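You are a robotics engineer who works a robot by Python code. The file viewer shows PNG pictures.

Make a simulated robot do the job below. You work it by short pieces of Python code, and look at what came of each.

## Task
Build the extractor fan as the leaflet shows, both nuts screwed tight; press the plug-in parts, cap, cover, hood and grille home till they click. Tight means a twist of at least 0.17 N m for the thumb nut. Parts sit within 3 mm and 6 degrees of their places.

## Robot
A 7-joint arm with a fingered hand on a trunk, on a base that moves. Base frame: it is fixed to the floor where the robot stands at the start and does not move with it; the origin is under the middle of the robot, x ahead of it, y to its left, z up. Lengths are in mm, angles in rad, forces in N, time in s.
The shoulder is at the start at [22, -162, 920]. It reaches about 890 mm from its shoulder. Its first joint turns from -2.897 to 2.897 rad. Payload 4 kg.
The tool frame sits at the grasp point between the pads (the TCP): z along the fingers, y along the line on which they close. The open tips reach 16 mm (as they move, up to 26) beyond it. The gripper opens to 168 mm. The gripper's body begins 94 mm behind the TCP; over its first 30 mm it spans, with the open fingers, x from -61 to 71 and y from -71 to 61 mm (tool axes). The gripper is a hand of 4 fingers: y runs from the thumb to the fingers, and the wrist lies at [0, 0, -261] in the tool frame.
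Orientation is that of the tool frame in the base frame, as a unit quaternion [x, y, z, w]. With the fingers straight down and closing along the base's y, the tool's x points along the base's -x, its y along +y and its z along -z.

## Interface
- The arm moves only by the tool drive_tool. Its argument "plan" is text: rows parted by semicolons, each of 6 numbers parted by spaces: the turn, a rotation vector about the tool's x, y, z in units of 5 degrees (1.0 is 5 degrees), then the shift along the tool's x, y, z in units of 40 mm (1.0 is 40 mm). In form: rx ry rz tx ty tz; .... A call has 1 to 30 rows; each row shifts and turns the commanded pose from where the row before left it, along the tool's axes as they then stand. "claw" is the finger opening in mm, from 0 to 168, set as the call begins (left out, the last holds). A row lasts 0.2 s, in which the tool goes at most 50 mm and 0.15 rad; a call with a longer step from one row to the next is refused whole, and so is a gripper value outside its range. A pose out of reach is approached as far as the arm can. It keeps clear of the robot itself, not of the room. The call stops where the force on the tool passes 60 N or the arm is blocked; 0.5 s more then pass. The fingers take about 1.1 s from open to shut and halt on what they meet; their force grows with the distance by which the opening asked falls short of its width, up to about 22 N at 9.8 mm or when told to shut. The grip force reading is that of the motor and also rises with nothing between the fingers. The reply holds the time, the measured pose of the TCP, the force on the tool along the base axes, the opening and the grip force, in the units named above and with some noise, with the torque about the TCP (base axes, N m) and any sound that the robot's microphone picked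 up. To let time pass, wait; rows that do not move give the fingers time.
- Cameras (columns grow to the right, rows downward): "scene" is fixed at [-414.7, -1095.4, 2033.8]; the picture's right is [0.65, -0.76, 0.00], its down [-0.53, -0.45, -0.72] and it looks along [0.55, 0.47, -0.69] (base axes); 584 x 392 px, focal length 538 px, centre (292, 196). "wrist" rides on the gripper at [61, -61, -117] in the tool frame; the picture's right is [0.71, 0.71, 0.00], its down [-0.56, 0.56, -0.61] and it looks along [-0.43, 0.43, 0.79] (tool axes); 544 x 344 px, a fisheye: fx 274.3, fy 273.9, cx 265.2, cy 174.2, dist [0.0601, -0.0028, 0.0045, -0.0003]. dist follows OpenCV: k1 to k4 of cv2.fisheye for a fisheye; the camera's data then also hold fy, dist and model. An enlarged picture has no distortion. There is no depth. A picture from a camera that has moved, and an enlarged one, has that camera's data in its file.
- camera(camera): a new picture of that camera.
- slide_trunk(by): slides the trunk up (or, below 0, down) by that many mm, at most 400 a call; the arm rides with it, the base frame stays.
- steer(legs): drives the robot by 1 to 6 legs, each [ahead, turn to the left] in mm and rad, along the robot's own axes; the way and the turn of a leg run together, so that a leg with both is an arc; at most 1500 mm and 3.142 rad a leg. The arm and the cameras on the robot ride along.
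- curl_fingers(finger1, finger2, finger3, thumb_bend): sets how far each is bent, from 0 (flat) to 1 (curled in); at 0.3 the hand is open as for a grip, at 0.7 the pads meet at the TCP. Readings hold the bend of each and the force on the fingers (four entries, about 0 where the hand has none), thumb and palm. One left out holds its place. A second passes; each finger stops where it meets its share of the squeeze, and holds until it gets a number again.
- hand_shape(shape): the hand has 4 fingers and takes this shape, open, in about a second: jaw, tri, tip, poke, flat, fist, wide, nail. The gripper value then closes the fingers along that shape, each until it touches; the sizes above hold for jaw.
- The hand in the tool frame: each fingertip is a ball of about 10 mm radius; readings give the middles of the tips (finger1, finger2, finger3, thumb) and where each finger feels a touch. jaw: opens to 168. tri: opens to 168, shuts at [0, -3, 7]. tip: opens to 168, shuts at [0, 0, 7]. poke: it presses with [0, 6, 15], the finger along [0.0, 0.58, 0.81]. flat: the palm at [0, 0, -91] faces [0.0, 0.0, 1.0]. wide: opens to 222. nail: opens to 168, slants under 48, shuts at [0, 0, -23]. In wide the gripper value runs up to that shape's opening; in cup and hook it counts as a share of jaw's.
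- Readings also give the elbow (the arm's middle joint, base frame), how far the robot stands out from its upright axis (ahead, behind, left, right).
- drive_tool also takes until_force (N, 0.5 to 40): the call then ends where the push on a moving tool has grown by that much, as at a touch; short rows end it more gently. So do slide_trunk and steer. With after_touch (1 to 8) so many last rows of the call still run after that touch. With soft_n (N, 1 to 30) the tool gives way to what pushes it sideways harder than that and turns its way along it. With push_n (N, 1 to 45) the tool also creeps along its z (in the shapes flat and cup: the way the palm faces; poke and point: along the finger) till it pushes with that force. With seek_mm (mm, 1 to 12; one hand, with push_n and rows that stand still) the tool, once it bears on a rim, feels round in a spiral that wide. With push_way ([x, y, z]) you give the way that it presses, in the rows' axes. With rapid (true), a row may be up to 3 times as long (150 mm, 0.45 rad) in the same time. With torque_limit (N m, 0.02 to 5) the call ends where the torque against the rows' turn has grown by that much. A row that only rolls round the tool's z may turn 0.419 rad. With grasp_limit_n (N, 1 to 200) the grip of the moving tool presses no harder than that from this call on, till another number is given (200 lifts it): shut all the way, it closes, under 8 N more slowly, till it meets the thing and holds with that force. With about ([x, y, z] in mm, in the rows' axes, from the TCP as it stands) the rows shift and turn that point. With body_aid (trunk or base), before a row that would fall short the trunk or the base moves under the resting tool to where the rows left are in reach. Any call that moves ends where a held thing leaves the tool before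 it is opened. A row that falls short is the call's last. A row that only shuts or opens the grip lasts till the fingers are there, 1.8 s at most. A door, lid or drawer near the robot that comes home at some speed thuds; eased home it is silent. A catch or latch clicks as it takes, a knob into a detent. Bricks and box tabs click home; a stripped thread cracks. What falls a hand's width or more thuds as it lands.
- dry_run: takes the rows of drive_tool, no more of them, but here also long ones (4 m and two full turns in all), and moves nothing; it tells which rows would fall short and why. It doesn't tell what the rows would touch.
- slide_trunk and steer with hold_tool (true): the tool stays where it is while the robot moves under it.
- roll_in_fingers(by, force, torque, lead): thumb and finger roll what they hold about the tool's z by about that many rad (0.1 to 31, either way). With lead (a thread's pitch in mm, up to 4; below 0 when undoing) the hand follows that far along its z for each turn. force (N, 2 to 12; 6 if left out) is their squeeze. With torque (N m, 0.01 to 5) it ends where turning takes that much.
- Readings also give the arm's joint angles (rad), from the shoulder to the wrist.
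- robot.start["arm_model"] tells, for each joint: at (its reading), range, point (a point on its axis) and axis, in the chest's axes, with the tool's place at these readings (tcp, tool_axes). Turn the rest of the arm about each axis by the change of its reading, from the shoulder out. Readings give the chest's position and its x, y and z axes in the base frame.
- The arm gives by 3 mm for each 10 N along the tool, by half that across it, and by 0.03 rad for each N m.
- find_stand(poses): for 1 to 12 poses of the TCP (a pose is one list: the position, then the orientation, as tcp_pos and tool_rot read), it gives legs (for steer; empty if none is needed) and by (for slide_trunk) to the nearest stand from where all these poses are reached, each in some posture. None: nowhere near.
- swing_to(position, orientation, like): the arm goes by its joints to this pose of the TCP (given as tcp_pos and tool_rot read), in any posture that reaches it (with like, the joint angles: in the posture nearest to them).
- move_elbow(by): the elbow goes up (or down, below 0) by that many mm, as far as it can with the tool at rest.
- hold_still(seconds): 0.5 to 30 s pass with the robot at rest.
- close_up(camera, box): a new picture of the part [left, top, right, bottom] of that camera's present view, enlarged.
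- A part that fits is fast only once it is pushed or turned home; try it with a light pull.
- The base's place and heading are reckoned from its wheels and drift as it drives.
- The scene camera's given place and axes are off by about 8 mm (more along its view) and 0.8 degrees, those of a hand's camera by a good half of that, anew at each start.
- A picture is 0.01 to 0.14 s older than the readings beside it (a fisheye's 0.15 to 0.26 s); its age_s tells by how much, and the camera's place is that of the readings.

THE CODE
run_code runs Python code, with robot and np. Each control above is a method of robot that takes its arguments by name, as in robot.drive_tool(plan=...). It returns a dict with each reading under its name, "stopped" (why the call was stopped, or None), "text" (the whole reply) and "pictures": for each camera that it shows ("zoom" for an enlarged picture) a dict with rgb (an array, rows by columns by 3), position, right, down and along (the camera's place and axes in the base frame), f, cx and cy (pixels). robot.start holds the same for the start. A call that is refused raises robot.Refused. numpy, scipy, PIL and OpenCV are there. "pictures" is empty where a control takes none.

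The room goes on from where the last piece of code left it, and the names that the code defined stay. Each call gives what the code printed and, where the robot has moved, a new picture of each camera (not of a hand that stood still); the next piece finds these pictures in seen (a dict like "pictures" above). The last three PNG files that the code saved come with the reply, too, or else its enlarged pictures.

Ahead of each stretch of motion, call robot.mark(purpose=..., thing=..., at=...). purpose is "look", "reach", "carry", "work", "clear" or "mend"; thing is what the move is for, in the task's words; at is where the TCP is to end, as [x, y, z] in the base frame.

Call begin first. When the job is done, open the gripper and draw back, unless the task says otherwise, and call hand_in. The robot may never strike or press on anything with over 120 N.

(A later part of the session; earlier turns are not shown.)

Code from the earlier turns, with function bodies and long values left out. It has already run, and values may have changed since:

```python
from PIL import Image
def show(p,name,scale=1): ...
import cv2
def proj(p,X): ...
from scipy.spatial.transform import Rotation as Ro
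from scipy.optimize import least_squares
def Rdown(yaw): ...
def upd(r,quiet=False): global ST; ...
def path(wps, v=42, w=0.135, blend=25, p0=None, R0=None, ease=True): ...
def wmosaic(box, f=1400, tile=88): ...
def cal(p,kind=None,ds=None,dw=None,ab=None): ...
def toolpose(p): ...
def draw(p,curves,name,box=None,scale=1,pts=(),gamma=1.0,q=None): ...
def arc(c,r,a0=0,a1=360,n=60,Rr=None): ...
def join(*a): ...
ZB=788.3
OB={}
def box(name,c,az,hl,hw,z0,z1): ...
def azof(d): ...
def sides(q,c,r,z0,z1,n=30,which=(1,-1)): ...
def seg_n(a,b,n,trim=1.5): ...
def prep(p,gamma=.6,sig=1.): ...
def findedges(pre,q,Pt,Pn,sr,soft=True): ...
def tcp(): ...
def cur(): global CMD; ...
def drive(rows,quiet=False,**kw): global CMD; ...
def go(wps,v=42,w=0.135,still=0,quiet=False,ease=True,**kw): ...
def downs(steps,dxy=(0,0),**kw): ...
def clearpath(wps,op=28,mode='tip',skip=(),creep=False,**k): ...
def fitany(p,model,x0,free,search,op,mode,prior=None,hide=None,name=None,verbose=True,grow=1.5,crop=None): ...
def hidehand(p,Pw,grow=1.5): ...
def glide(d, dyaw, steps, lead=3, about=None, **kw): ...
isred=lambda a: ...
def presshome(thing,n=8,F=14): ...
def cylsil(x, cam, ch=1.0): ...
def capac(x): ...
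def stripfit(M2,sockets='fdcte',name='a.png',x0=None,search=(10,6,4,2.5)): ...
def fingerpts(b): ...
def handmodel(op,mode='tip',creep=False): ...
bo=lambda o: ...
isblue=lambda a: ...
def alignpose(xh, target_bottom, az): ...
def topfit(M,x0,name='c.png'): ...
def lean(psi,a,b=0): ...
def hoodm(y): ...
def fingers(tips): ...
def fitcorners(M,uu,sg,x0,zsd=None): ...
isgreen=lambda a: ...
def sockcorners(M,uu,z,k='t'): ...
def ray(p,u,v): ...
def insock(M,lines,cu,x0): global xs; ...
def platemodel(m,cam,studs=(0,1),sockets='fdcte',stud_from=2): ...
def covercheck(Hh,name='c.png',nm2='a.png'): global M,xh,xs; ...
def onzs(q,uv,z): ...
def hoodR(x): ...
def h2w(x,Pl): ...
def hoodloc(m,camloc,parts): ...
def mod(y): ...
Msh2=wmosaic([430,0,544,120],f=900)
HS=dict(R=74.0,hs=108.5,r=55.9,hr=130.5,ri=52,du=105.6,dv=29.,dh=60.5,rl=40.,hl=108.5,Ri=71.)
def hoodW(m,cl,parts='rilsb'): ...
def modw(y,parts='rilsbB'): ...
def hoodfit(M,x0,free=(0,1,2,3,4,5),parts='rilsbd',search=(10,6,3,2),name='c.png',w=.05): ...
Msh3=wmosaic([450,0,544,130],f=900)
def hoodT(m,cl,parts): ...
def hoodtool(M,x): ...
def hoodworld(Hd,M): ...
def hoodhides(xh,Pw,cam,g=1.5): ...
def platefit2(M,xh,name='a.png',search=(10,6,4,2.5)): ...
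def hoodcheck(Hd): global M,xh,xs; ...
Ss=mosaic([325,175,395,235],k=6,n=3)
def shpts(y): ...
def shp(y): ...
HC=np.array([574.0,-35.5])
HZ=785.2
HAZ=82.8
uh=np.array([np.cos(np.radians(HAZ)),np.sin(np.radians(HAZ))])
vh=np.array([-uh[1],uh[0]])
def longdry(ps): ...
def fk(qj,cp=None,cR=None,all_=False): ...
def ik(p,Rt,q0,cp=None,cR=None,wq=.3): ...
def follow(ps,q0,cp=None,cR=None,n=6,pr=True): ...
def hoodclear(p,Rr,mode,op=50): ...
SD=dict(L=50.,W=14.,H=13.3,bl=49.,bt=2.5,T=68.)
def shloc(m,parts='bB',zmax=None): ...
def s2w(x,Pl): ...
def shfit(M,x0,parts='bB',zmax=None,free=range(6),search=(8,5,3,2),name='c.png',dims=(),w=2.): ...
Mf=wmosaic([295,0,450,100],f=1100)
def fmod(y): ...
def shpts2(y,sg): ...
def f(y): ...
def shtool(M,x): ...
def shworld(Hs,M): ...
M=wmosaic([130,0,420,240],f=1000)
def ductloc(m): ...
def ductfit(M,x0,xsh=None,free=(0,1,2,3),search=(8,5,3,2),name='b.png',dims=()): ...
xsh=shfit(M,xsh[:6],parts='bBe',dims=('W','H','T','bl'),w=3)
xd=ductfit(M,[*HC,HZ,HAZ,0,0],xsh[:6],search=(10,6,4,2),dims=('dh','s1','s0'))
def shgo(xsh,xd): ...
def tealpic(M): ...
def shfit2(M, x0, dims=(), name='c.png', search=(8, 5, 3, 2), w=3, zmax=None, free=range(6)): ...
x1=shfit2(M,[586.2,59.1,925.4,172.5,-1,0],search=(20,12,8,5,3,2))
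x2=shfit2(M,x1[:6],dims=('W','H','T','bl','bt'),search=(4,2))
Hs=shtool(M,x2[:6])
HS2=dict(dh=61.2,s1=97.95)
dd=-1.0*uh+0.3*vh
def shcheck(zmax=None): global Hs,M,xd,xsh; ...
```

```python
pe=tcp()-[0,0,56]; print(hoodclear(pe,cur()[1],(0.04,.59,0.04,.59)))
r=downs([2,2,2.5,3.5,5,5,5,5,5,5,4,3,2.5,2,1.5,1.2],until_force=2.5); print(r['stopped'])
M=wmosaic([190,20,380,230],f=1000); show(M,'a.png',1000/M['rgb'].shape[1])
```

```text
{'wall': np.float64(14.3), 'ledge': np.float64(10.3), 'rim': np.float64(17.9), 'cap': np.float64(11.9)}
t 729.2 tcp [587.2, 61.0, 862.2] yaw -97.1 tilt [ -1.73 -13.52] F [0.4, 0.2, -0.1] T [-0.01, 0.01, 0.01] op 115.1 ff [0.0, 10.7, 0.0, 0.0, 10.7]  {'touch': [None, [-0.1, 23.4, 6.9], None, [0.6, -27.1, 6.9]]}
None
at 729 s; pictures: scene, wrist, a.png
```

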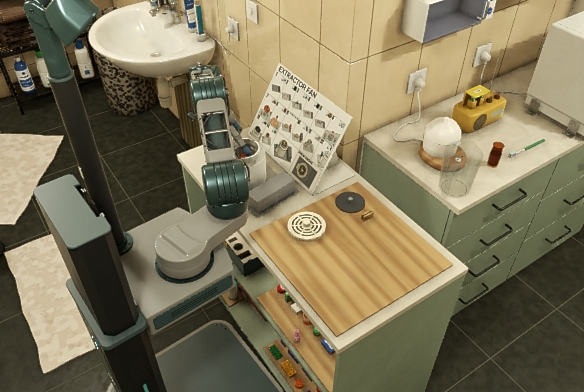

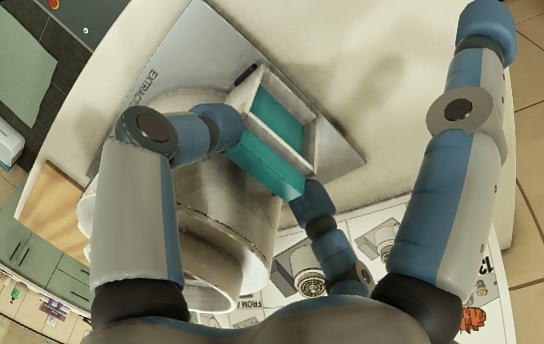

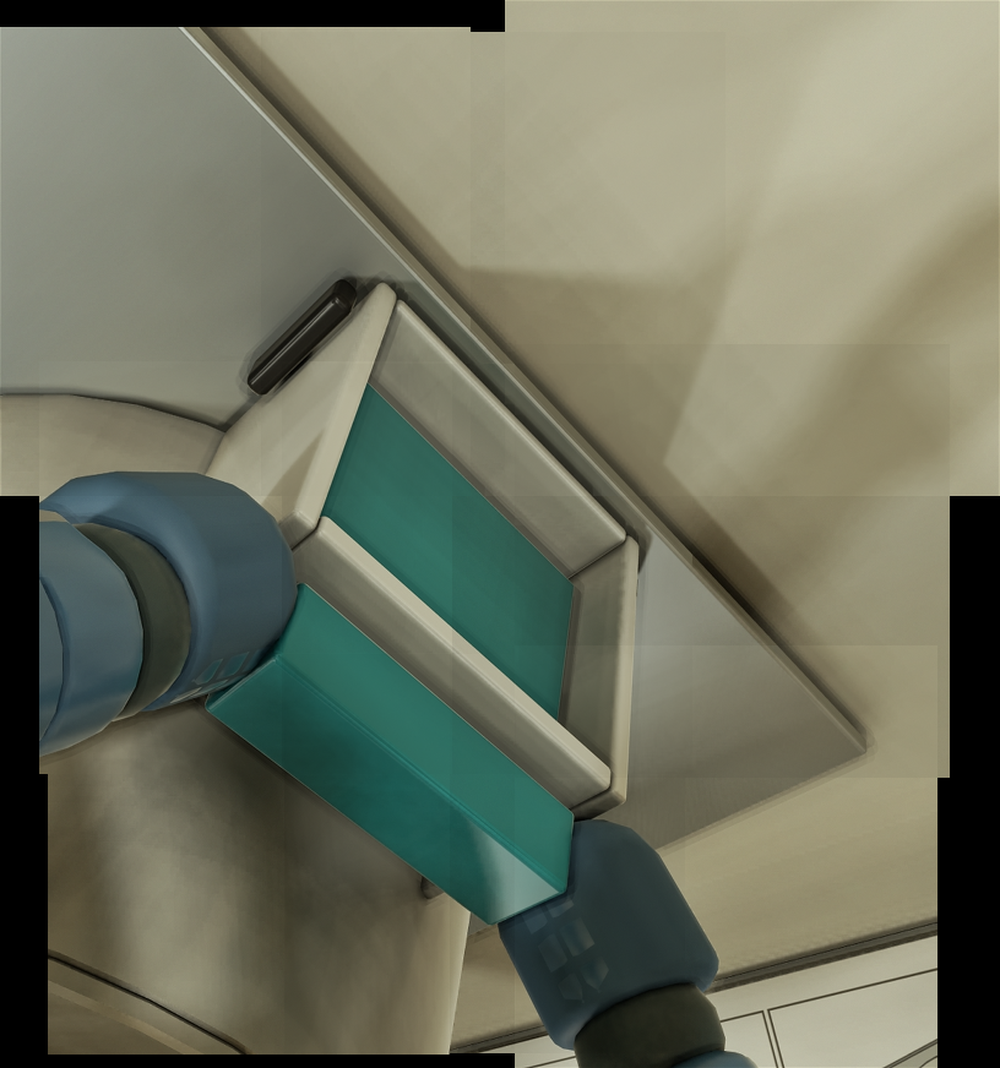

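```python
r=downs([1.2,1.2,1.2,1.2,1.2],until_force=2); print(r['stopped'])
robot.mark(purpose='clear',thing='shutter',at=[587,61,935])
r=upd(robot.curl_fingers(finger2=0.54,thumb_bend=0.53)); print(r['bend'],r['fingertips'],r.get('heard'))
M=wmosaic([190,20,380,230],f=1000); show(M,'a.png',1000/M['rgb'].shape[1])
```

```text
t 730.2 tcp [588.4, 59.7, 860.8] yaw -97.1 tilt [ -1.81 -13.59] F [-1.1, 0.9, -0.4] T [0.02, 0.06, -0.02] op 115.1 ff [0.0, 11.4, 0.1, 0.0, 11.9] STOP: stopped in row 3: the force on the tool changed by as much as was asked; the commanded pose now lies on the ro {'touch': [None, [-0.8, 23.2, 7.5], None, [-0.4, -26.9, 7.7]]}
stopped in row 3: the force on the tool changed by as much as was asked; the commanded pose now lies on the row's line, as far along as the tool got
t 731.1 tcp [588.5, 59.9, 860.6] yaw -97.1 tilt [ -1.81 -13.59] F [0.5, -0.5, 0.9] T [-0.01, -0.03, -0.02] op 124.1 ff [0.0, 0.1, 0.0, 0.1, 0.0]  {'mean force': [0.03, 0.02, -0.05]}
[0.0, 0.55, 0.01, 0.53] [[129.2, 0.0, -18.3], [-0.5, 42.9, 5.9], [-125.9, 0.6, -15.3], [0.6, -45.8, 7.0]] None
at 731 s; pictures: scene, wrist, a.png
```

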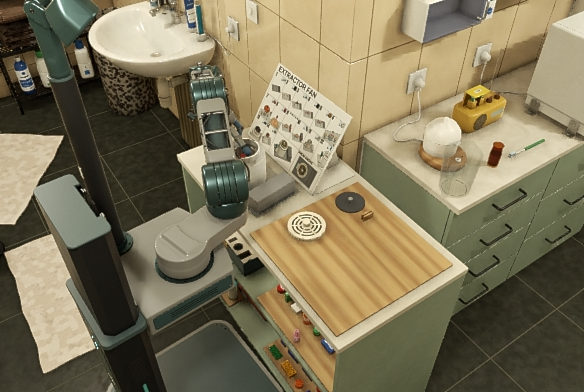

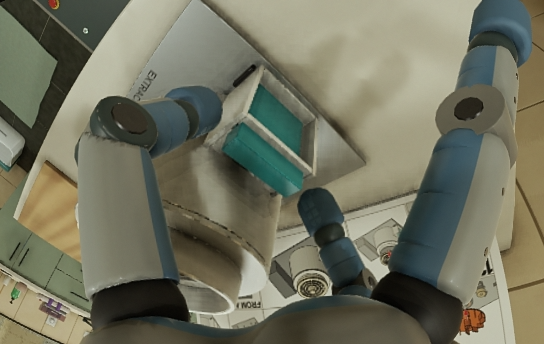

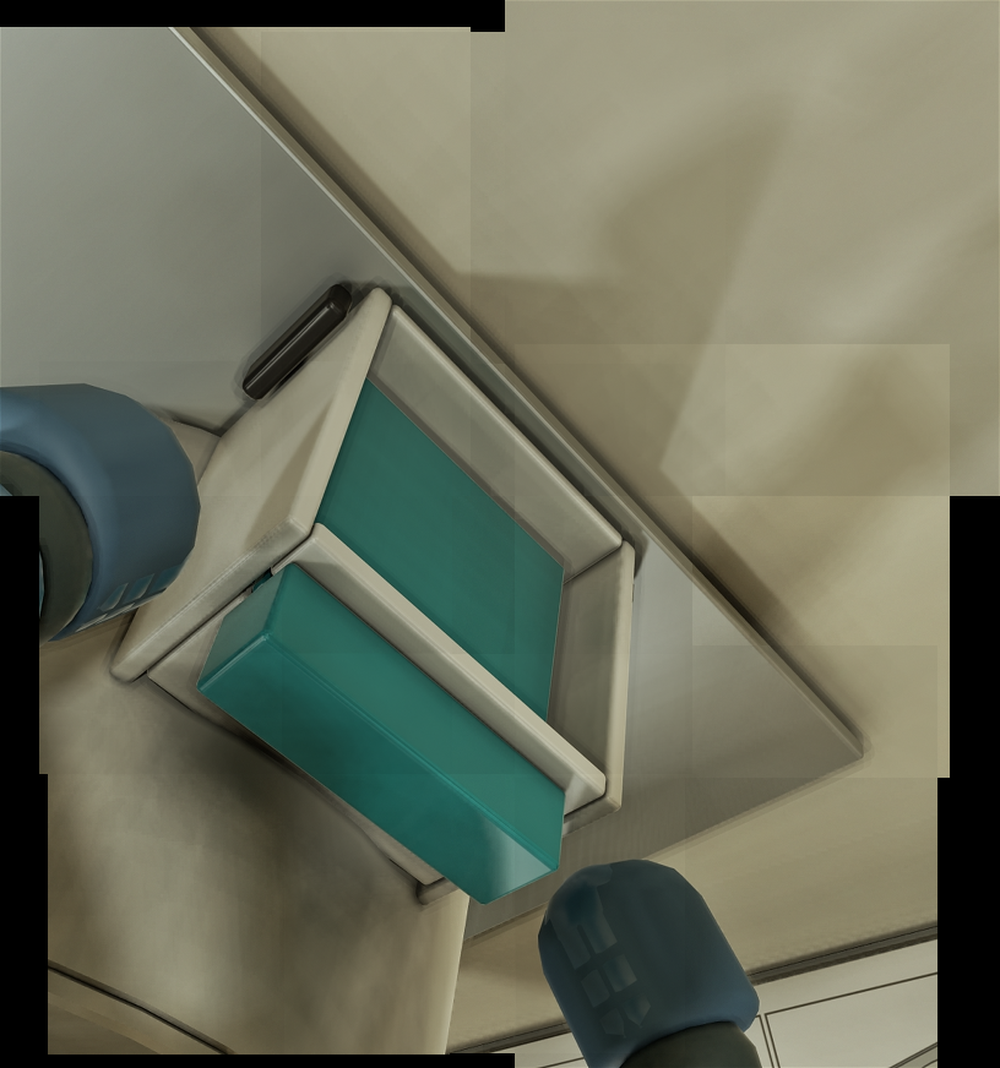

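```python
x0=shworld(Hs,M); x0[2]-=4.5
def barfit(M,x0,search,free):
    def mod(y):
        a,b=shloc(SD,'b'); return s2w(y,a),s2w(y,b)
    return fitany(M,mod,x0,free,search,0,0,prior=lambda y:y[4:6]/1.,name='c.png',grow=2)
xb=barfit(M,x0,(14,8,4,2),range(6))
def dmod(y):
    m=HS; h,u,v=m['dh'],m['du'],m['dv']
    a,b=join(seg_n([u-.2,-v+.2,3],[u-.2,-v+.2,h-3],20),seg_n([u-.3,-26,.5],[u-.3,26,.5],20),arc([0,0,.5],m['R']-.3,40,58,12),seg_n([u-.3,-26,h-2.7],[u-.3,26,h-2.7],20),seg_n([72,v-3,h-.3],[90,v-3,h-.3],12),seg_n([u-.3,v-2.8,8],[u-.3,v-2.8,h-6],16)); return h2w(y,a),h2w(y,b)
xd2=fitany(M,dmod,xd[:6],(0,1,2),(10,6,3,2),0,0,name='b.png'); L=shgo(xb,xd2)
# filter from four views
VF=[(Ss,cal(Ss)),(Msh2,cal(Msh2)),(Msh3,cal(Msh3)),(Mf,cal(Mf))]; PF=[prep(a) for a,b in VF]
def filt(y,k):
    c=np.r_[y[:2]+y[6+2*k:8+2*k],ZB]; cam=VF[k][1]['position']; az=azof(cam[:2]-c[:2]); R_,t_,r_,h_=y[2:6]
    a=[arc(c+[0,0,t_-.4],R_-.3,az+100,az+260,50),arc(c+[0,0,h_-.5],r_-.4,az+105,az+255,20)]
    if k<3: a+=[arc(c+[0,0,.4],R_-.3,az-70,az+70,40),arc(c+[0,0,t_],r_,az-60,az+60,14),sides(VF[k][1],c,r_,ZB+t_+2,ZB+h_-2,8)]
    else: a+=[arc(c+[0,0,t_],r_,az-50,az+50,14)]
    return join(*a)
y=np.r_[706.4,-393.5,50.3,3.5,8,19.5,np.zeros(8)]
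for sr in (9,6,4,2.5):
    D=[findedges(PF[k],VF[k][1],*filt(y,k),sr*(1 if k else .6)) for k in range(4)]
    f=lambda y:np.r_[np.concatenate([((proj(VF[k][1],filt(y,k)[0][ok])-E[ok])*nr[ok]).sum(1) for k,(E,nr,ok) in enumerate(D)]),y[6:]/2]
    y=least_squares(f,y,loss='cauchy',f_scale=max(sr/4,.7)).x
print(y.round(2),np.median(abs(f(y)))); yF=y.copy()
ims=[draw(VF[k][0],[filt(y,k)[0]],None,gamma=.6) for k in range(4)]; Image.fromarray(np.hstack([cv2.resize(i,(int(i.shape[1]*620/i.shape[0]),620),interpolation=cv2.INTER_AREA) for i in (ims[0],ims[2],ims[3])])).save('a.png')
```

```text
fit n 91 inl 83 med 0.28 [584.55  58.56 859.4  171.67   3.25   1.54]
fit n 59 inl 54 med 0.15 [575.91 -37.91 780.81  83.08   0.     0.  ]
blade end (u,v,z) [100.47   5.36   9.72] bar top [96.81  3.05 78.58] turn 1.41
[ 707.25 -393.13   50.3     5.15    8.03   19.59    0.15    0.58    0.27    1.08   -0.14   -0.55   -0.28   -1.58] 0.26970011277701633
at 731 s; pictures: c.png, b.png
```

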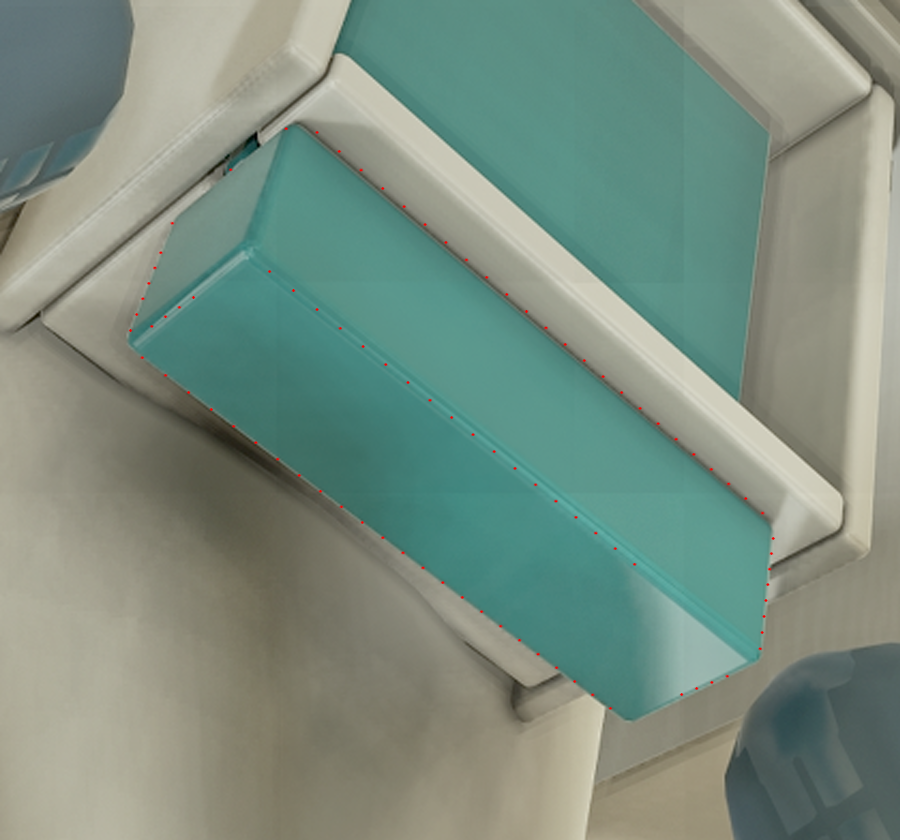

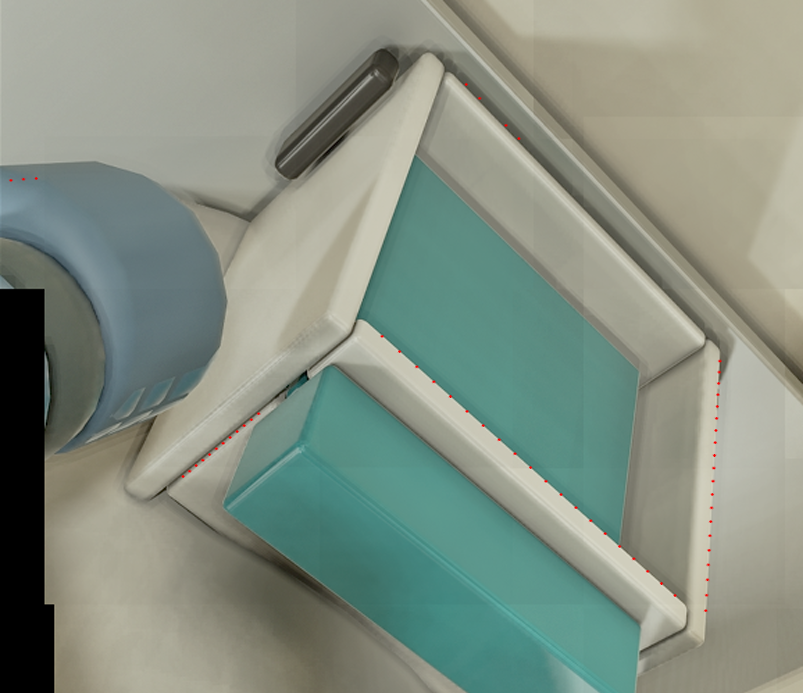

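```python
box('shutter',HC+uh*95.4,HAZ,7,25,HZ+60,859.6)
p0,R0=cur()
W1=[(p0+[0,0,45],R0,20),(p0+[0,-15,95],lean(-98,-5))]
pp,RR=p0,R0
for row in path(W1):
    pp=pp+RR.apply(row[3:]*40); RR=RR*Ro.from_rotvec(row[:3]*np.radians(5)); print(pp.round(),min(hoodclear(pp,RR,(0,.55,0.01,.53)).values()))
print(hoodclear(pp,RR,'jaw',168))
r=go(W1)
r=upd(robot.hand_shape(shape='jaw'))
W=[([625,-210,950],Rdown(-100)),([700,-390,875],Rdown(-105)),([707,-394.3,842],Rdown(-105),20)]
if clearpath(W,op=60,mode='jaw')>15:
    robot.mark(purpose='reach',thing='filter',at=[707,-394.3,811])
    r=go(W,v=44,claw=30,still=2)
    M=wmosaic([160,20,380,230],f=1000); show(M,'a.png',1000/M['rgb'].shape[1])
```

```text
[587.  60. 868.] 15.5
[587.  60. 886.] 17.9
[587.  58. 909.] 17.8
[587.  49. 943.] 32.3
[587.  45. 956.] 37.6
{'wall': np.float64(62.9), 'ledge': np.float64(58.1), 'rim': np.float64(45.6), 'cap': np.float64(61.5)}
t 732.6 tcp [588.5, 45.1, 959.3] yaw -98.0 tilt [-0.6  -5.07] F [-0.4, 0.4, -0.3] T [0.03, 0.0, 0.02] op 124.1 ff [0.0, 0.0, 0.0, 0.0, 0.0]  {}
t 733.5 tcp [588.8, 45.1, 959.0] yaw -98.0 tilt [-0.6  -5.07] F [0.4, -0.8, 0.1] T [-0.03, -0.02, 0.0] op 167.9 ff [0.0, 0.1, 0.0, 0.0, 0.1]  {}
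[(13.1, 'leaflet', array([ 658., -288.,  917.])), (17.6, 'hoodtop', array([ 609., -103.,  953.])), (30.7, 'fk', array([ 707., -394.,  842.]))]
at 733 s; pictures: scene, wrist
```

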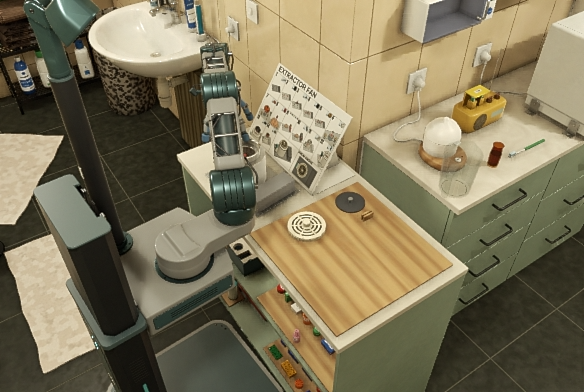

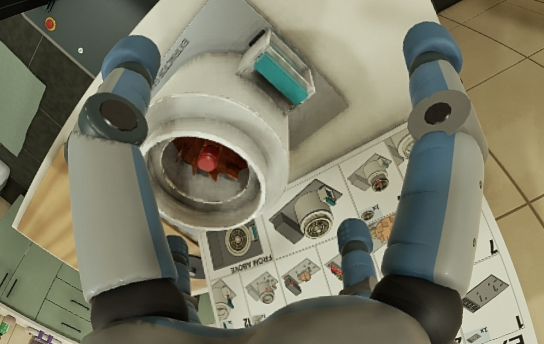

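```python
Mr=wmosaic([135,15,330,240],f=1000); show(Mr,'a.png',1000/Mr['rgb'].shape[1])
Ml=wmosaic([200,110,430,300],f=1100); Image.fromarray(Ml['rgb'][::-1,::-1]).resize((1300,int(1300*Ml['rgb'].shape[0]/Ml['rgb'].shape[1])),Image.LANCZOS).save('b.png')
W=[([605,-200,960],Rdown(-100)),([650,-335,925],Rdown(-103)),([702,-392,875],Rdown(-105)),([707,-394.3,842],Rdown(-105),20)]
clearpath(W,op=45,mode='jaw')
```

```text
[(21.7, 'hoodtop', array([592., -28., 957.])), (24.5, 'leaflet', array([ 696., -385.,  877.])), (25.5, 'fk', array([ 707., -394.,  842.]))]
at 733 s; pictures: a.png, b.png
```

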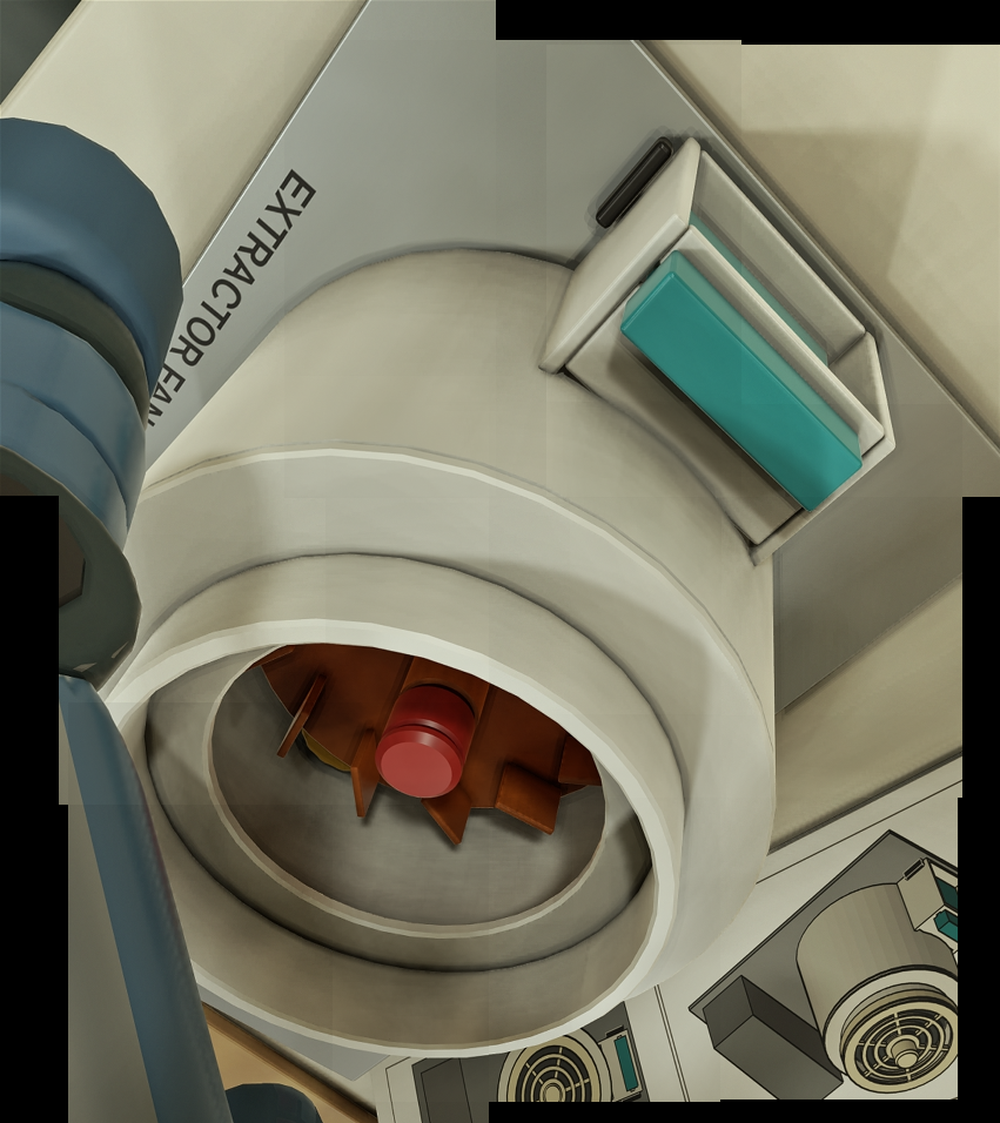

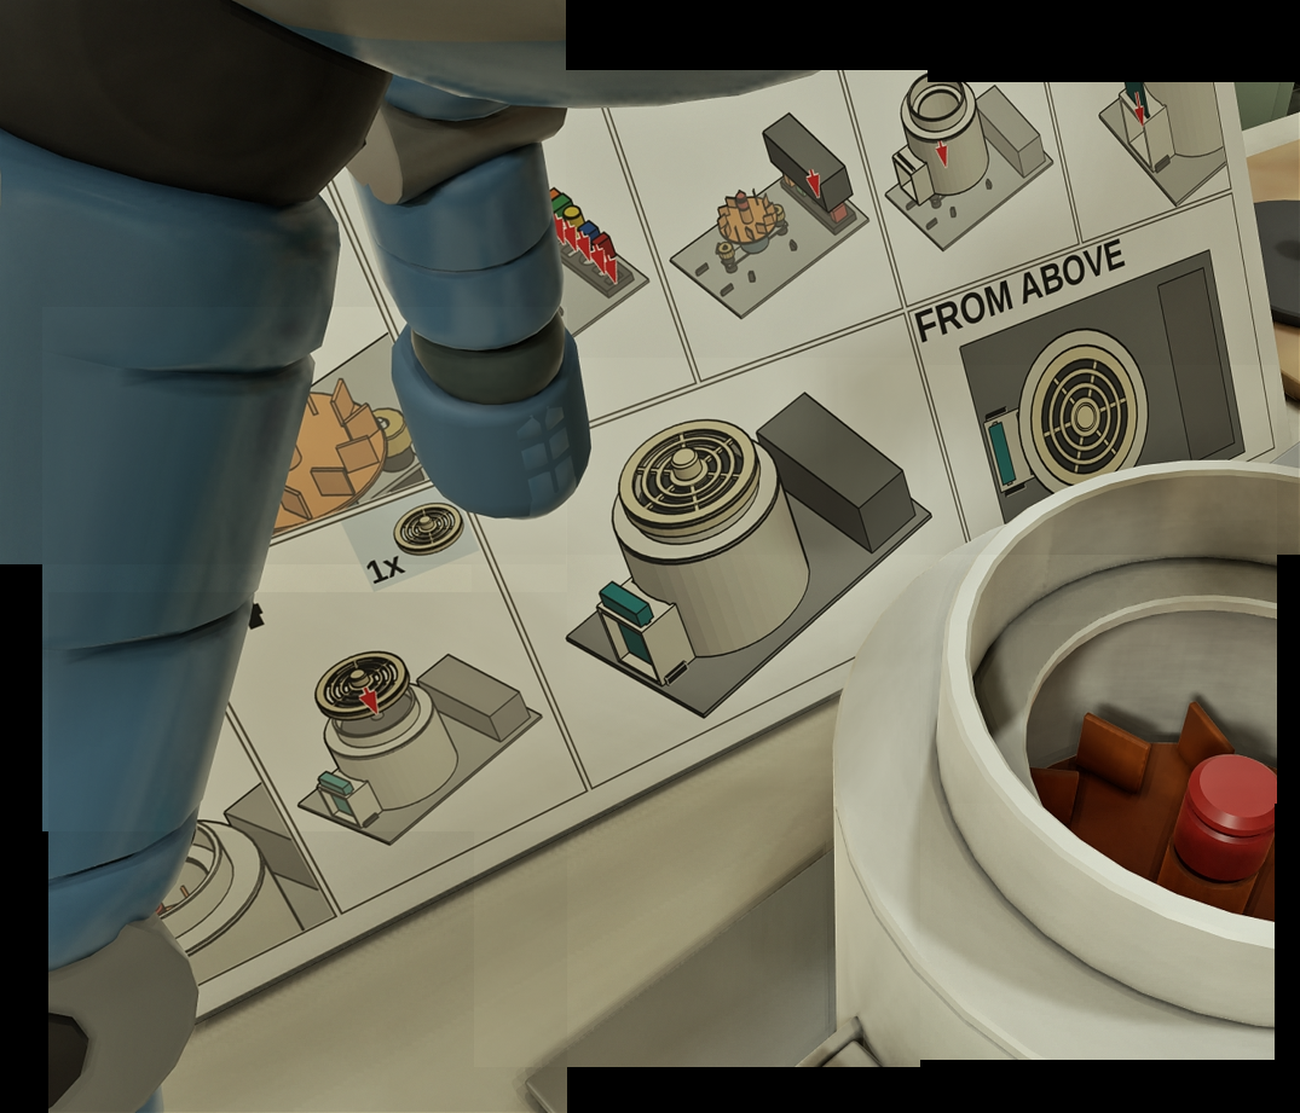

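```python
robot.mark(purpose='reach',thing='filter',at=[707,-394.3,811])
r=go(W,v=44,claw=30,still=2)
M=wmosaic([130,0,410,240],f=1000); show(M,'a.png',1100/M['rgb'].shape[1])
FD=dict(R=50.3,t=5.1,r=8.03,h=19.6)
def floc(m,cl,parts='DK'):
    az=azof(cl[:2]); a=[]
    if 'D' in parts: a+=[arc([0,0,m['t']-.4],m['R']-.3,az+65,az+295,110),arc([0,0,.4],m['R']-.3,az-45,az+45,40)]
    if 'K' in parts: a+=[arc([0,0,m['h']-.5],m['r']-.4,az+105,az+255,24),arc([0,0,m['t']],m['r'],az-55,az+55,14)]
    return join(*a)
def ffit(M,x0,parts='DK',free=(0,1,2),search=(10,6,3,2),name='c.png',w=1.):
    q=cal(M); x0=np.array(x0,float); cl=q['position']-x0[:3]
    def mod(x):
        a,b=floc(FD,cl,parts); return h2w(x,a),h2w(x,b)
    return fitany(M,mod,x0,free,search,0,0,prior=lambda x:(x[4:6]-x0[4:6])/w,name=name,grow=2)
xf=ffit(M,[707,-394,ZB,0,0,0],search=(14,8,4,2)); print(toolpose(M)[0],cur()[0])
```

```text
t 736.9 tcp [706.6, -393.4, 842.7] yaw -105.0 tilt [-0.02 -0.16] F [0.2, -0.3, -1.3] T [-0.01, 0.01, 0.01] op 29.2 ff [0.0, 0.0, 0.1, 0.0, 0.1]  {'mean force': [-0.34, -0.01, -0.22]}
fit n 69 inl 58 med 0.27 [ 706.3  -393.58  788.45    0.      0.      0.  ]
[ 706.6 -393.4  842.7] [ 707.  -394.3  842. ]
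at 737 s; pictures: scene, wrist, a.png, c.png
```

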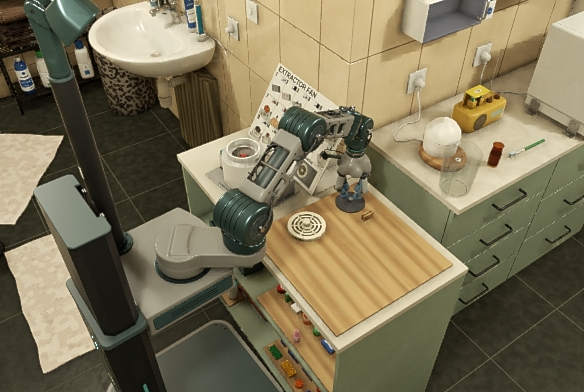

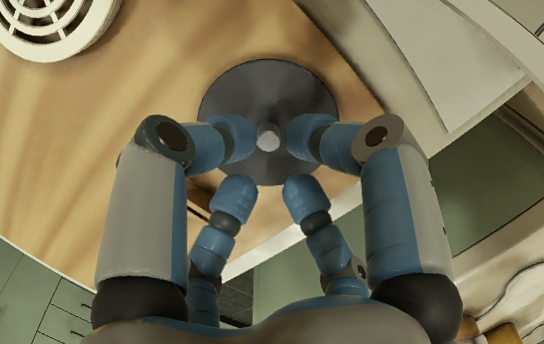

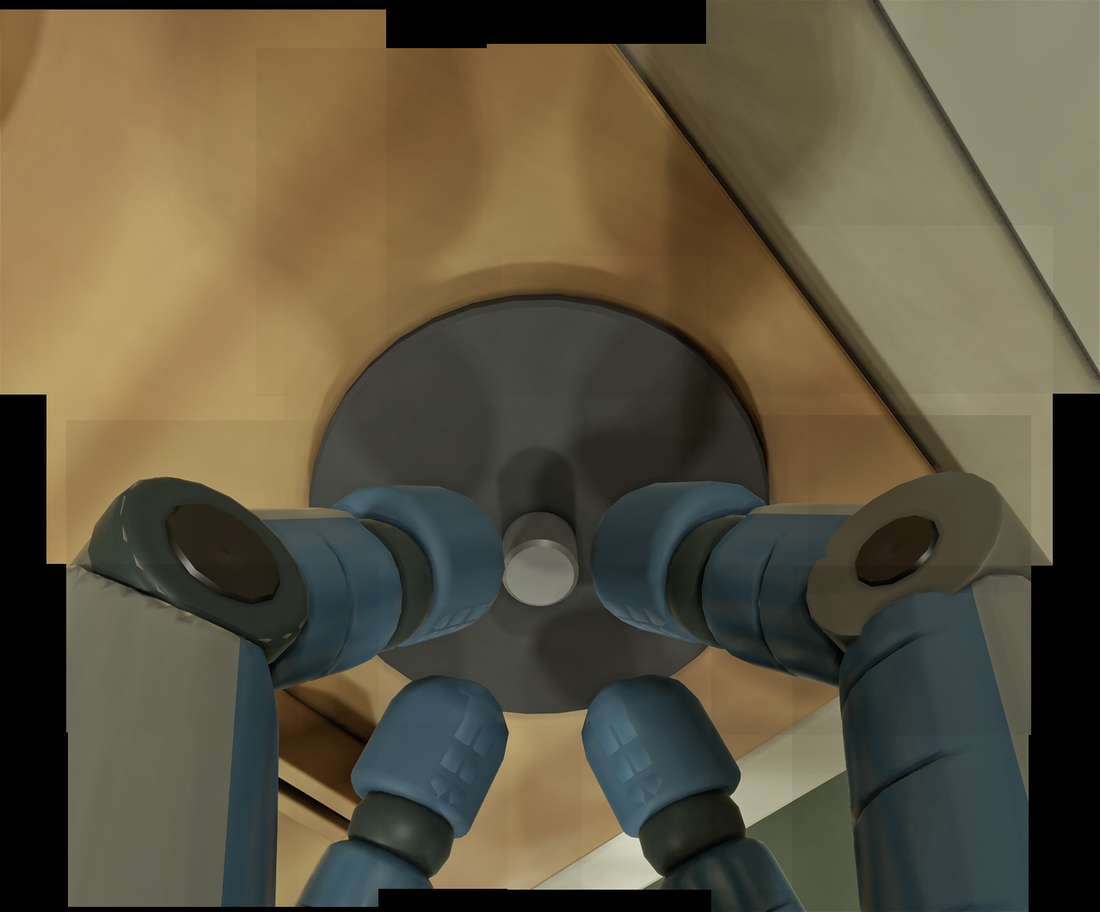

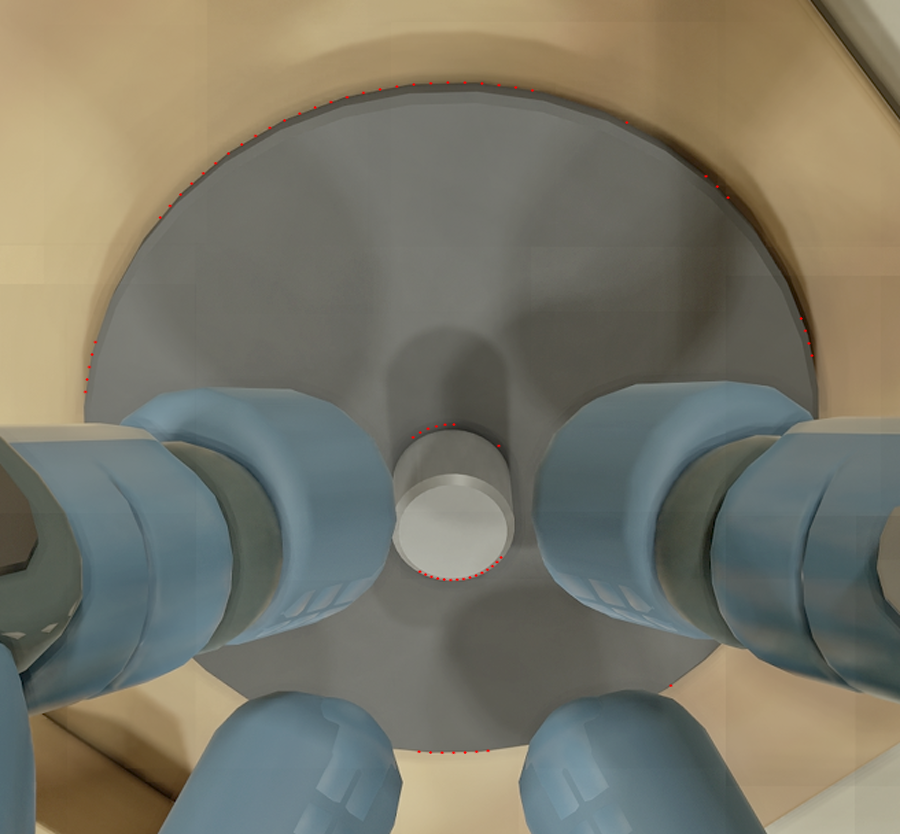

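```python
r=downs([4,5,5,5,4,3,2,1.5,1.2,1,1,1],dxy=(-0.2,-0.1),until_force=2.5,claw=26); print(r['stopped'],r['fingertips'])
M=wmosaic([170,50,370,230],f=1000); xf=ffit(M,xf,search=(14,8,4,2)); print(toolpose(M)[0])
```

```text
t 739.7 tcp [708.2, -393.6, 810.5] yaw -105.0 tilt [ 0.05 -0.25] F [1.0, 0.1, 0.5] T [0.02, 0.01, 0.0] op 26.3 ff [0.4, 0.3, 0.1, 0.1, 0.1] STOP: stopped in row 11: the force on the tool changed by as much as was asked; the commanded pose now lies on the r {'touch': [[23.0, -0.5, 17.9], None, None, None]}
stopped in row 11: the force on the tool changed by as much as was asked; the commanded pose now lies on the row's line, as far along as the tool got [[21.7, -0.5, 7.9], [0.3, 21.4, 7.4], [-22.8, 0.0, 7.5], [-0.1, -21.8, 6.8]]
fit n 77 inl 67 med 0.26 [ 706.35 -393.37  786.76    0.      0.      0.  ]
[ 708.2 -393.6  810.5]
at 740 s; pictures: scene, wrist, c.png
```

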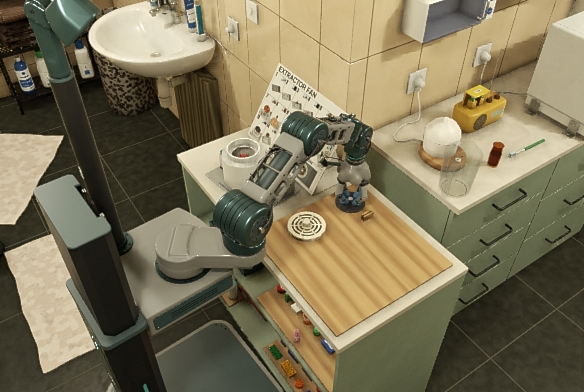

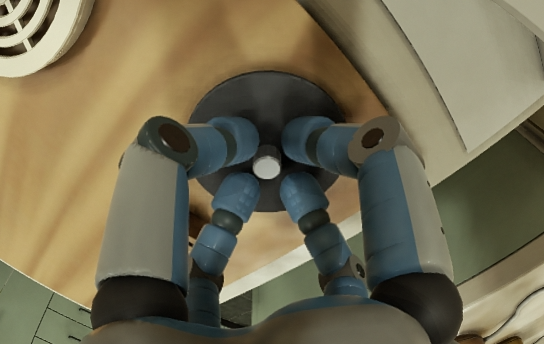

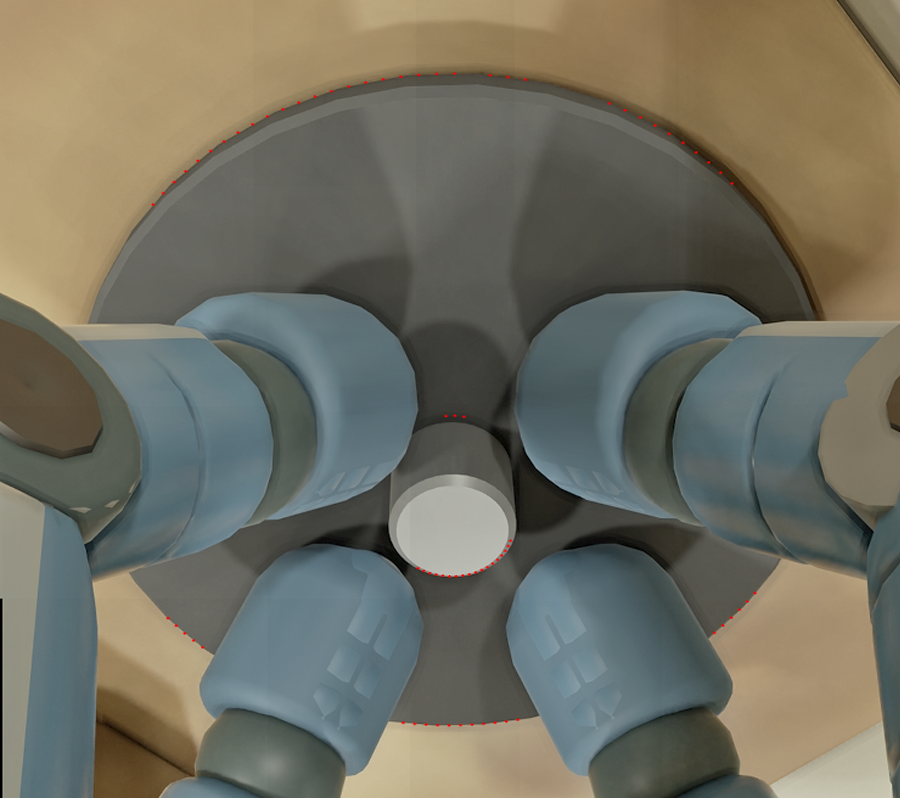

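```python
r=drive([np.zeros(6)],claw=7,grasp_limit_n=12); print(r['fingertips'],r['bend'])
M=wmosaic([170,50,370,230],f=1000); xf=ffit(M,xf,search=(14,8,4,2),free=(0,1,2,4,5),w=2); print(toolpose(M)[0])
```

```text
t 740.6 tcp [708.1, -393.8, 810.2] yaw -105.0 tilt [-0.02 -0.16] F [-0.2, 0.4, -0.4] T [-0.04, 0.02, 0.0] op 14.0 ff [4.8, 5.8, 6.0, 0.0, 6.2]  {'mean force': [-0.37, -0.01, 0.3], 'touch': [[7.9, -0.5, 5.6], [1.3, 8.3, 7.5], [-9.0, -0.3, 7.1], [0.4, -10.3, 8.1]]}
[[14.8, -0.7, 6.5], [0.1, 15.0, 5.9], [-14.3, -0.9, 6.3], [-0.1, -16.7, 5.9]] [0.68, 0.68, 0.67, 0.66]
fit n 62 inl 52 med 0.41 [ 707.77 -393.77  785.49    0.     -0.21   -0.08]
[ 708.1 -393.8  810.2]
at 741 s; pictures: scene, wrist, c.png
```

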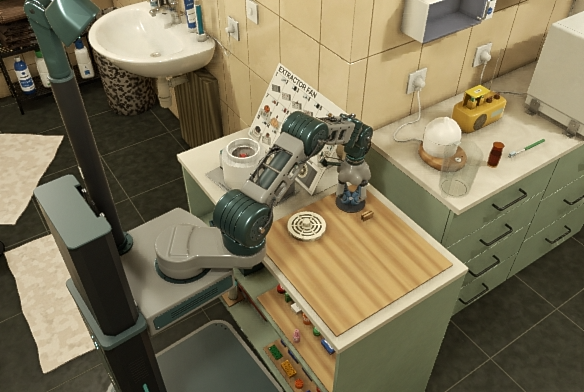

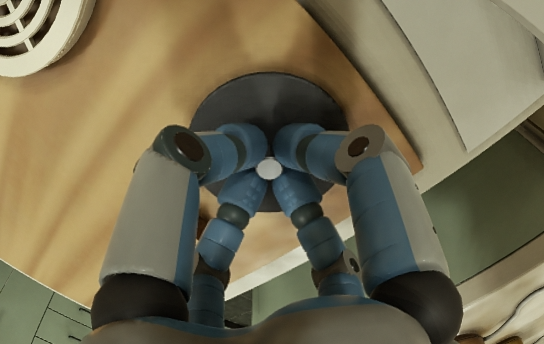

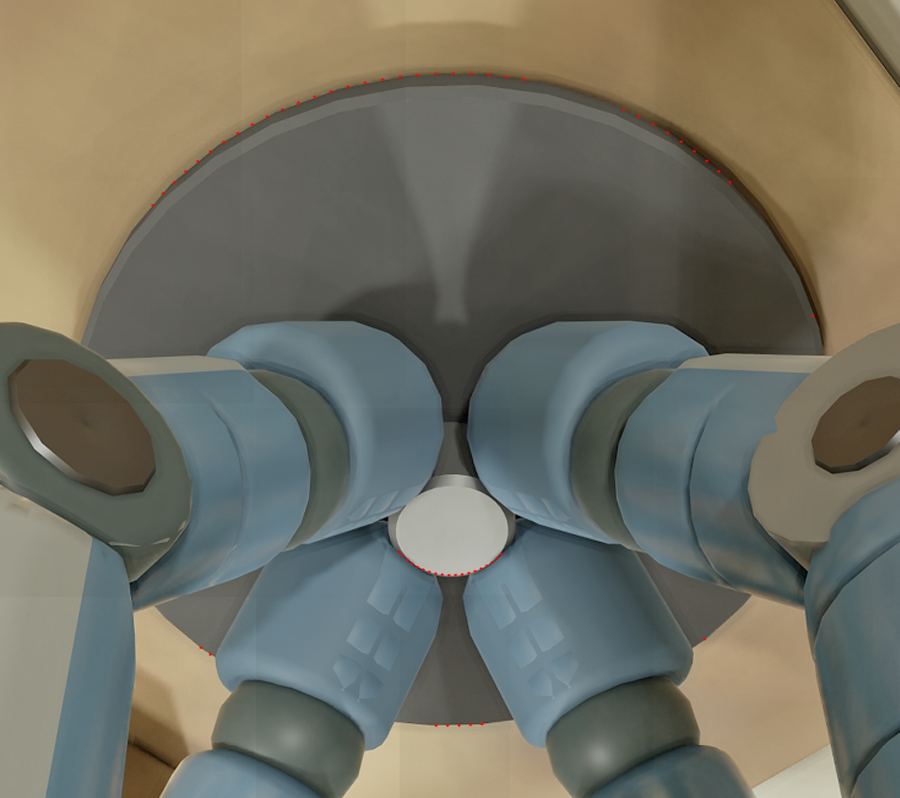

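```python
OB.pop('filter',None); OB.pop('fk',None); p0,R0=cur()
W=[(p0+[0,0,22],R0,10),([655,-345,895],Rdown(-105)),([590,-170,962],Rdown(-105)),([574,-40,960],Rdown(-105),30),([573.8,-35.8,947],Rdown(-105),12)]
clearpath(W,op=16,mode='jaw')
robot.mark(purpose='carry',thing='filter',at=[573.8,-35.8,916.5])
r=go(W,v=36,still=2); print(r['fingertips'])
M=wmosaic([150,20,390,240],f=1000); show(M,'a.png',1100/M['rgb'].shape[1])
```

```text
[(13.5, 'hoodtop', array([574., -36., 947.])), (28.8, 'leaflet', array([ 687., -375.,  858.])), (35.5, 'hood', array([574., -36., 947.]))]
t 745.1 tcp [573.6, -35.4, 946.8] yaw -105.0 tilt [-0.02 -0.16] F [0.2, 0.4, -0.6] T [-0.02, 0.01, 0.03] op 16.3 ff [9.4, 10.8, 10.1, 0.0, 11.1]  {'mean force': [-0.16, 0.16, -0.34], 'touch': [[7.7, -0.7, 4.9], [0.8, 7.8, 7.6], [-8.4, -0.3, 6.0], [0.4, -9.4, 6.9]]}
[[15.2, 0.6, 5.2], [-0.5, 14.0, 4.6], [-15.2, -0.5, 5.1], [-0.4, -15.1, 5.7]]
at 745 s; pictures: scene, wrist, a.png
```

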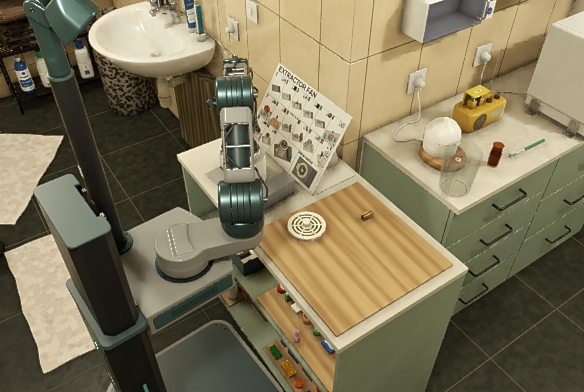

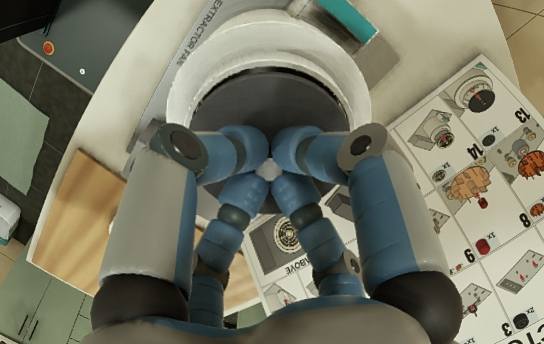

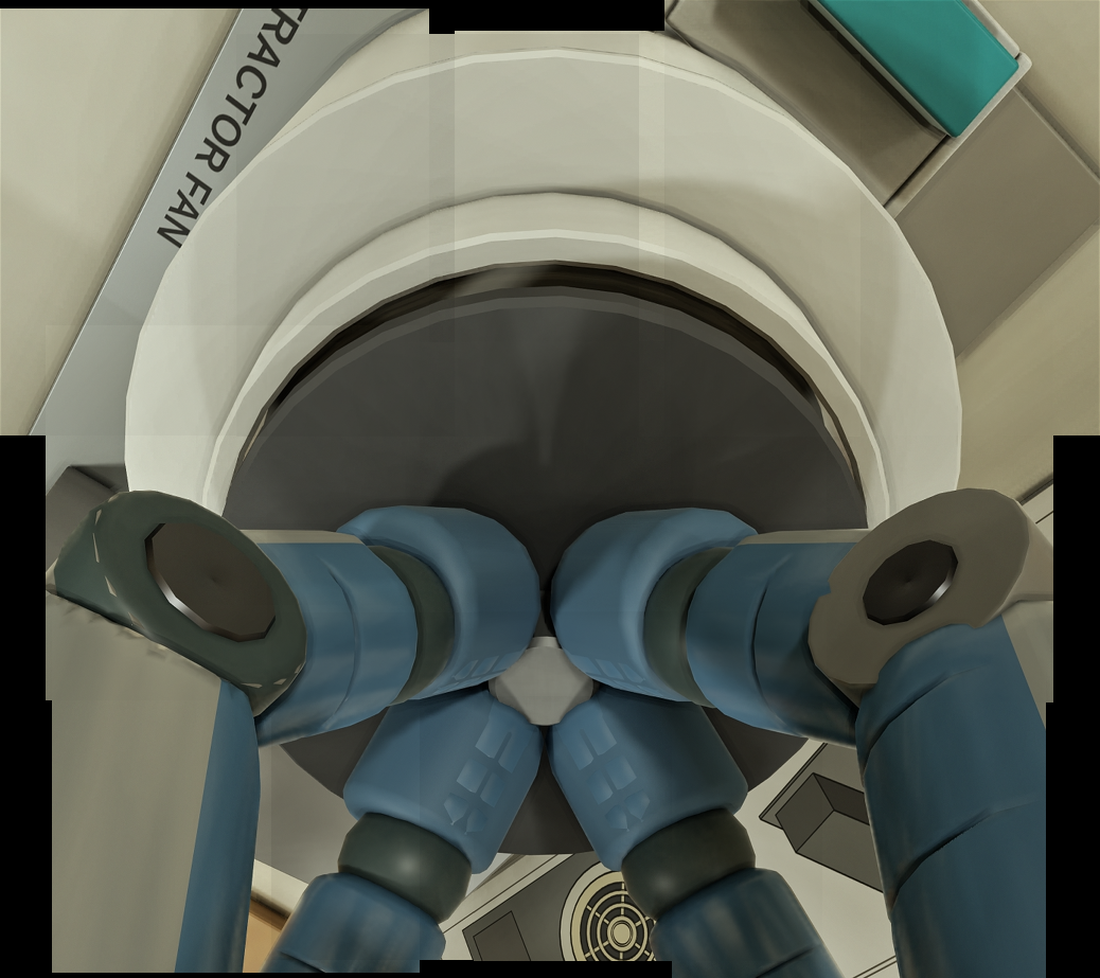

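```python
def floc(m,cl,parts='DK'):
    az=azof(cl[:2]); a=[]
    if 'D' in parts: a+=[arc([0,0,m['t']-.4],m['R']-.3,az+70,az+290,130),arc([0,0,.4],m['R']-.3,az-55,az+55,50)]
    return join(*a)
def rimloc(m,cl,parts='isR'):
    az=azof(cl[:2]); a=[]
    if 'i' in parts: a+=[arc([0,0,m['hr']-.3],m['ri']+.2,az-42,az+42,40)]
    if 's' in parts: a+=[arc([0,0,m['hs']-.5],m['R']-.3,az+42,az+75,24),arc([0,0,m['hs']-.5],m['R']-.3,az-75,az-42,24)]
    if 'R' in parts: a+=[arc([0,0,m['hs']],m['r'],az-32,az+32,30)]
    return join(*a)
def rimfit(M,x0,parts='isR',search=(10,6,3,2),name='b.png'):
    q=cal(M); x0=np.array(x0,float); cl=hoodR(x0).inv().apply(q['position']-x0[:3])
    def mod(x):
        a,b=rimloc(HS,cl,parts); return h2w(x,a),h2w(x,b)
    return fitany(M,mod,x0,(0,1,2),search,0,0,prior=lambda x:np.r_[(x[2]-HZ)/.3],name=name,grow=0)
tp,Rr=toolpose(M)
q=cal(M); x0=np.r_[tp+Rr.apply([0,-.5,24.5]),0,0,0]; cl=q['position']-x0[:3]
xf=fitany(M,lambda x:tuple(h2w(x,a) for a in floc(FD,cl)),x0,(0,1,2,4,5),(7,4,3,2),0,0,prior=lambda x:x[4:6]/1.,name='c.png',grow=-1)
xr=rimfit(M,[*HC,HZ,HAZ,0,0])
print('disc in tool',Rr.inv().apply(xf[:3]-tp),'to go',xr[:3]+[0,0,HS['hr']]-xf[:3])
```

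```text
fit n 75 inl 74 med 0.26 [573.13 -34.87 924.34   0.     0.01  -0.09]
fit n 114 inl 95 med 0.56 [574.52 -36.11 786.55  82.8    0.     0.  ]
disc in tool [ 0.45 -0.6  22.46] to go [ 1.4  -1.24 -7.99]
at 745 s; pictures: c.png, b.png
```

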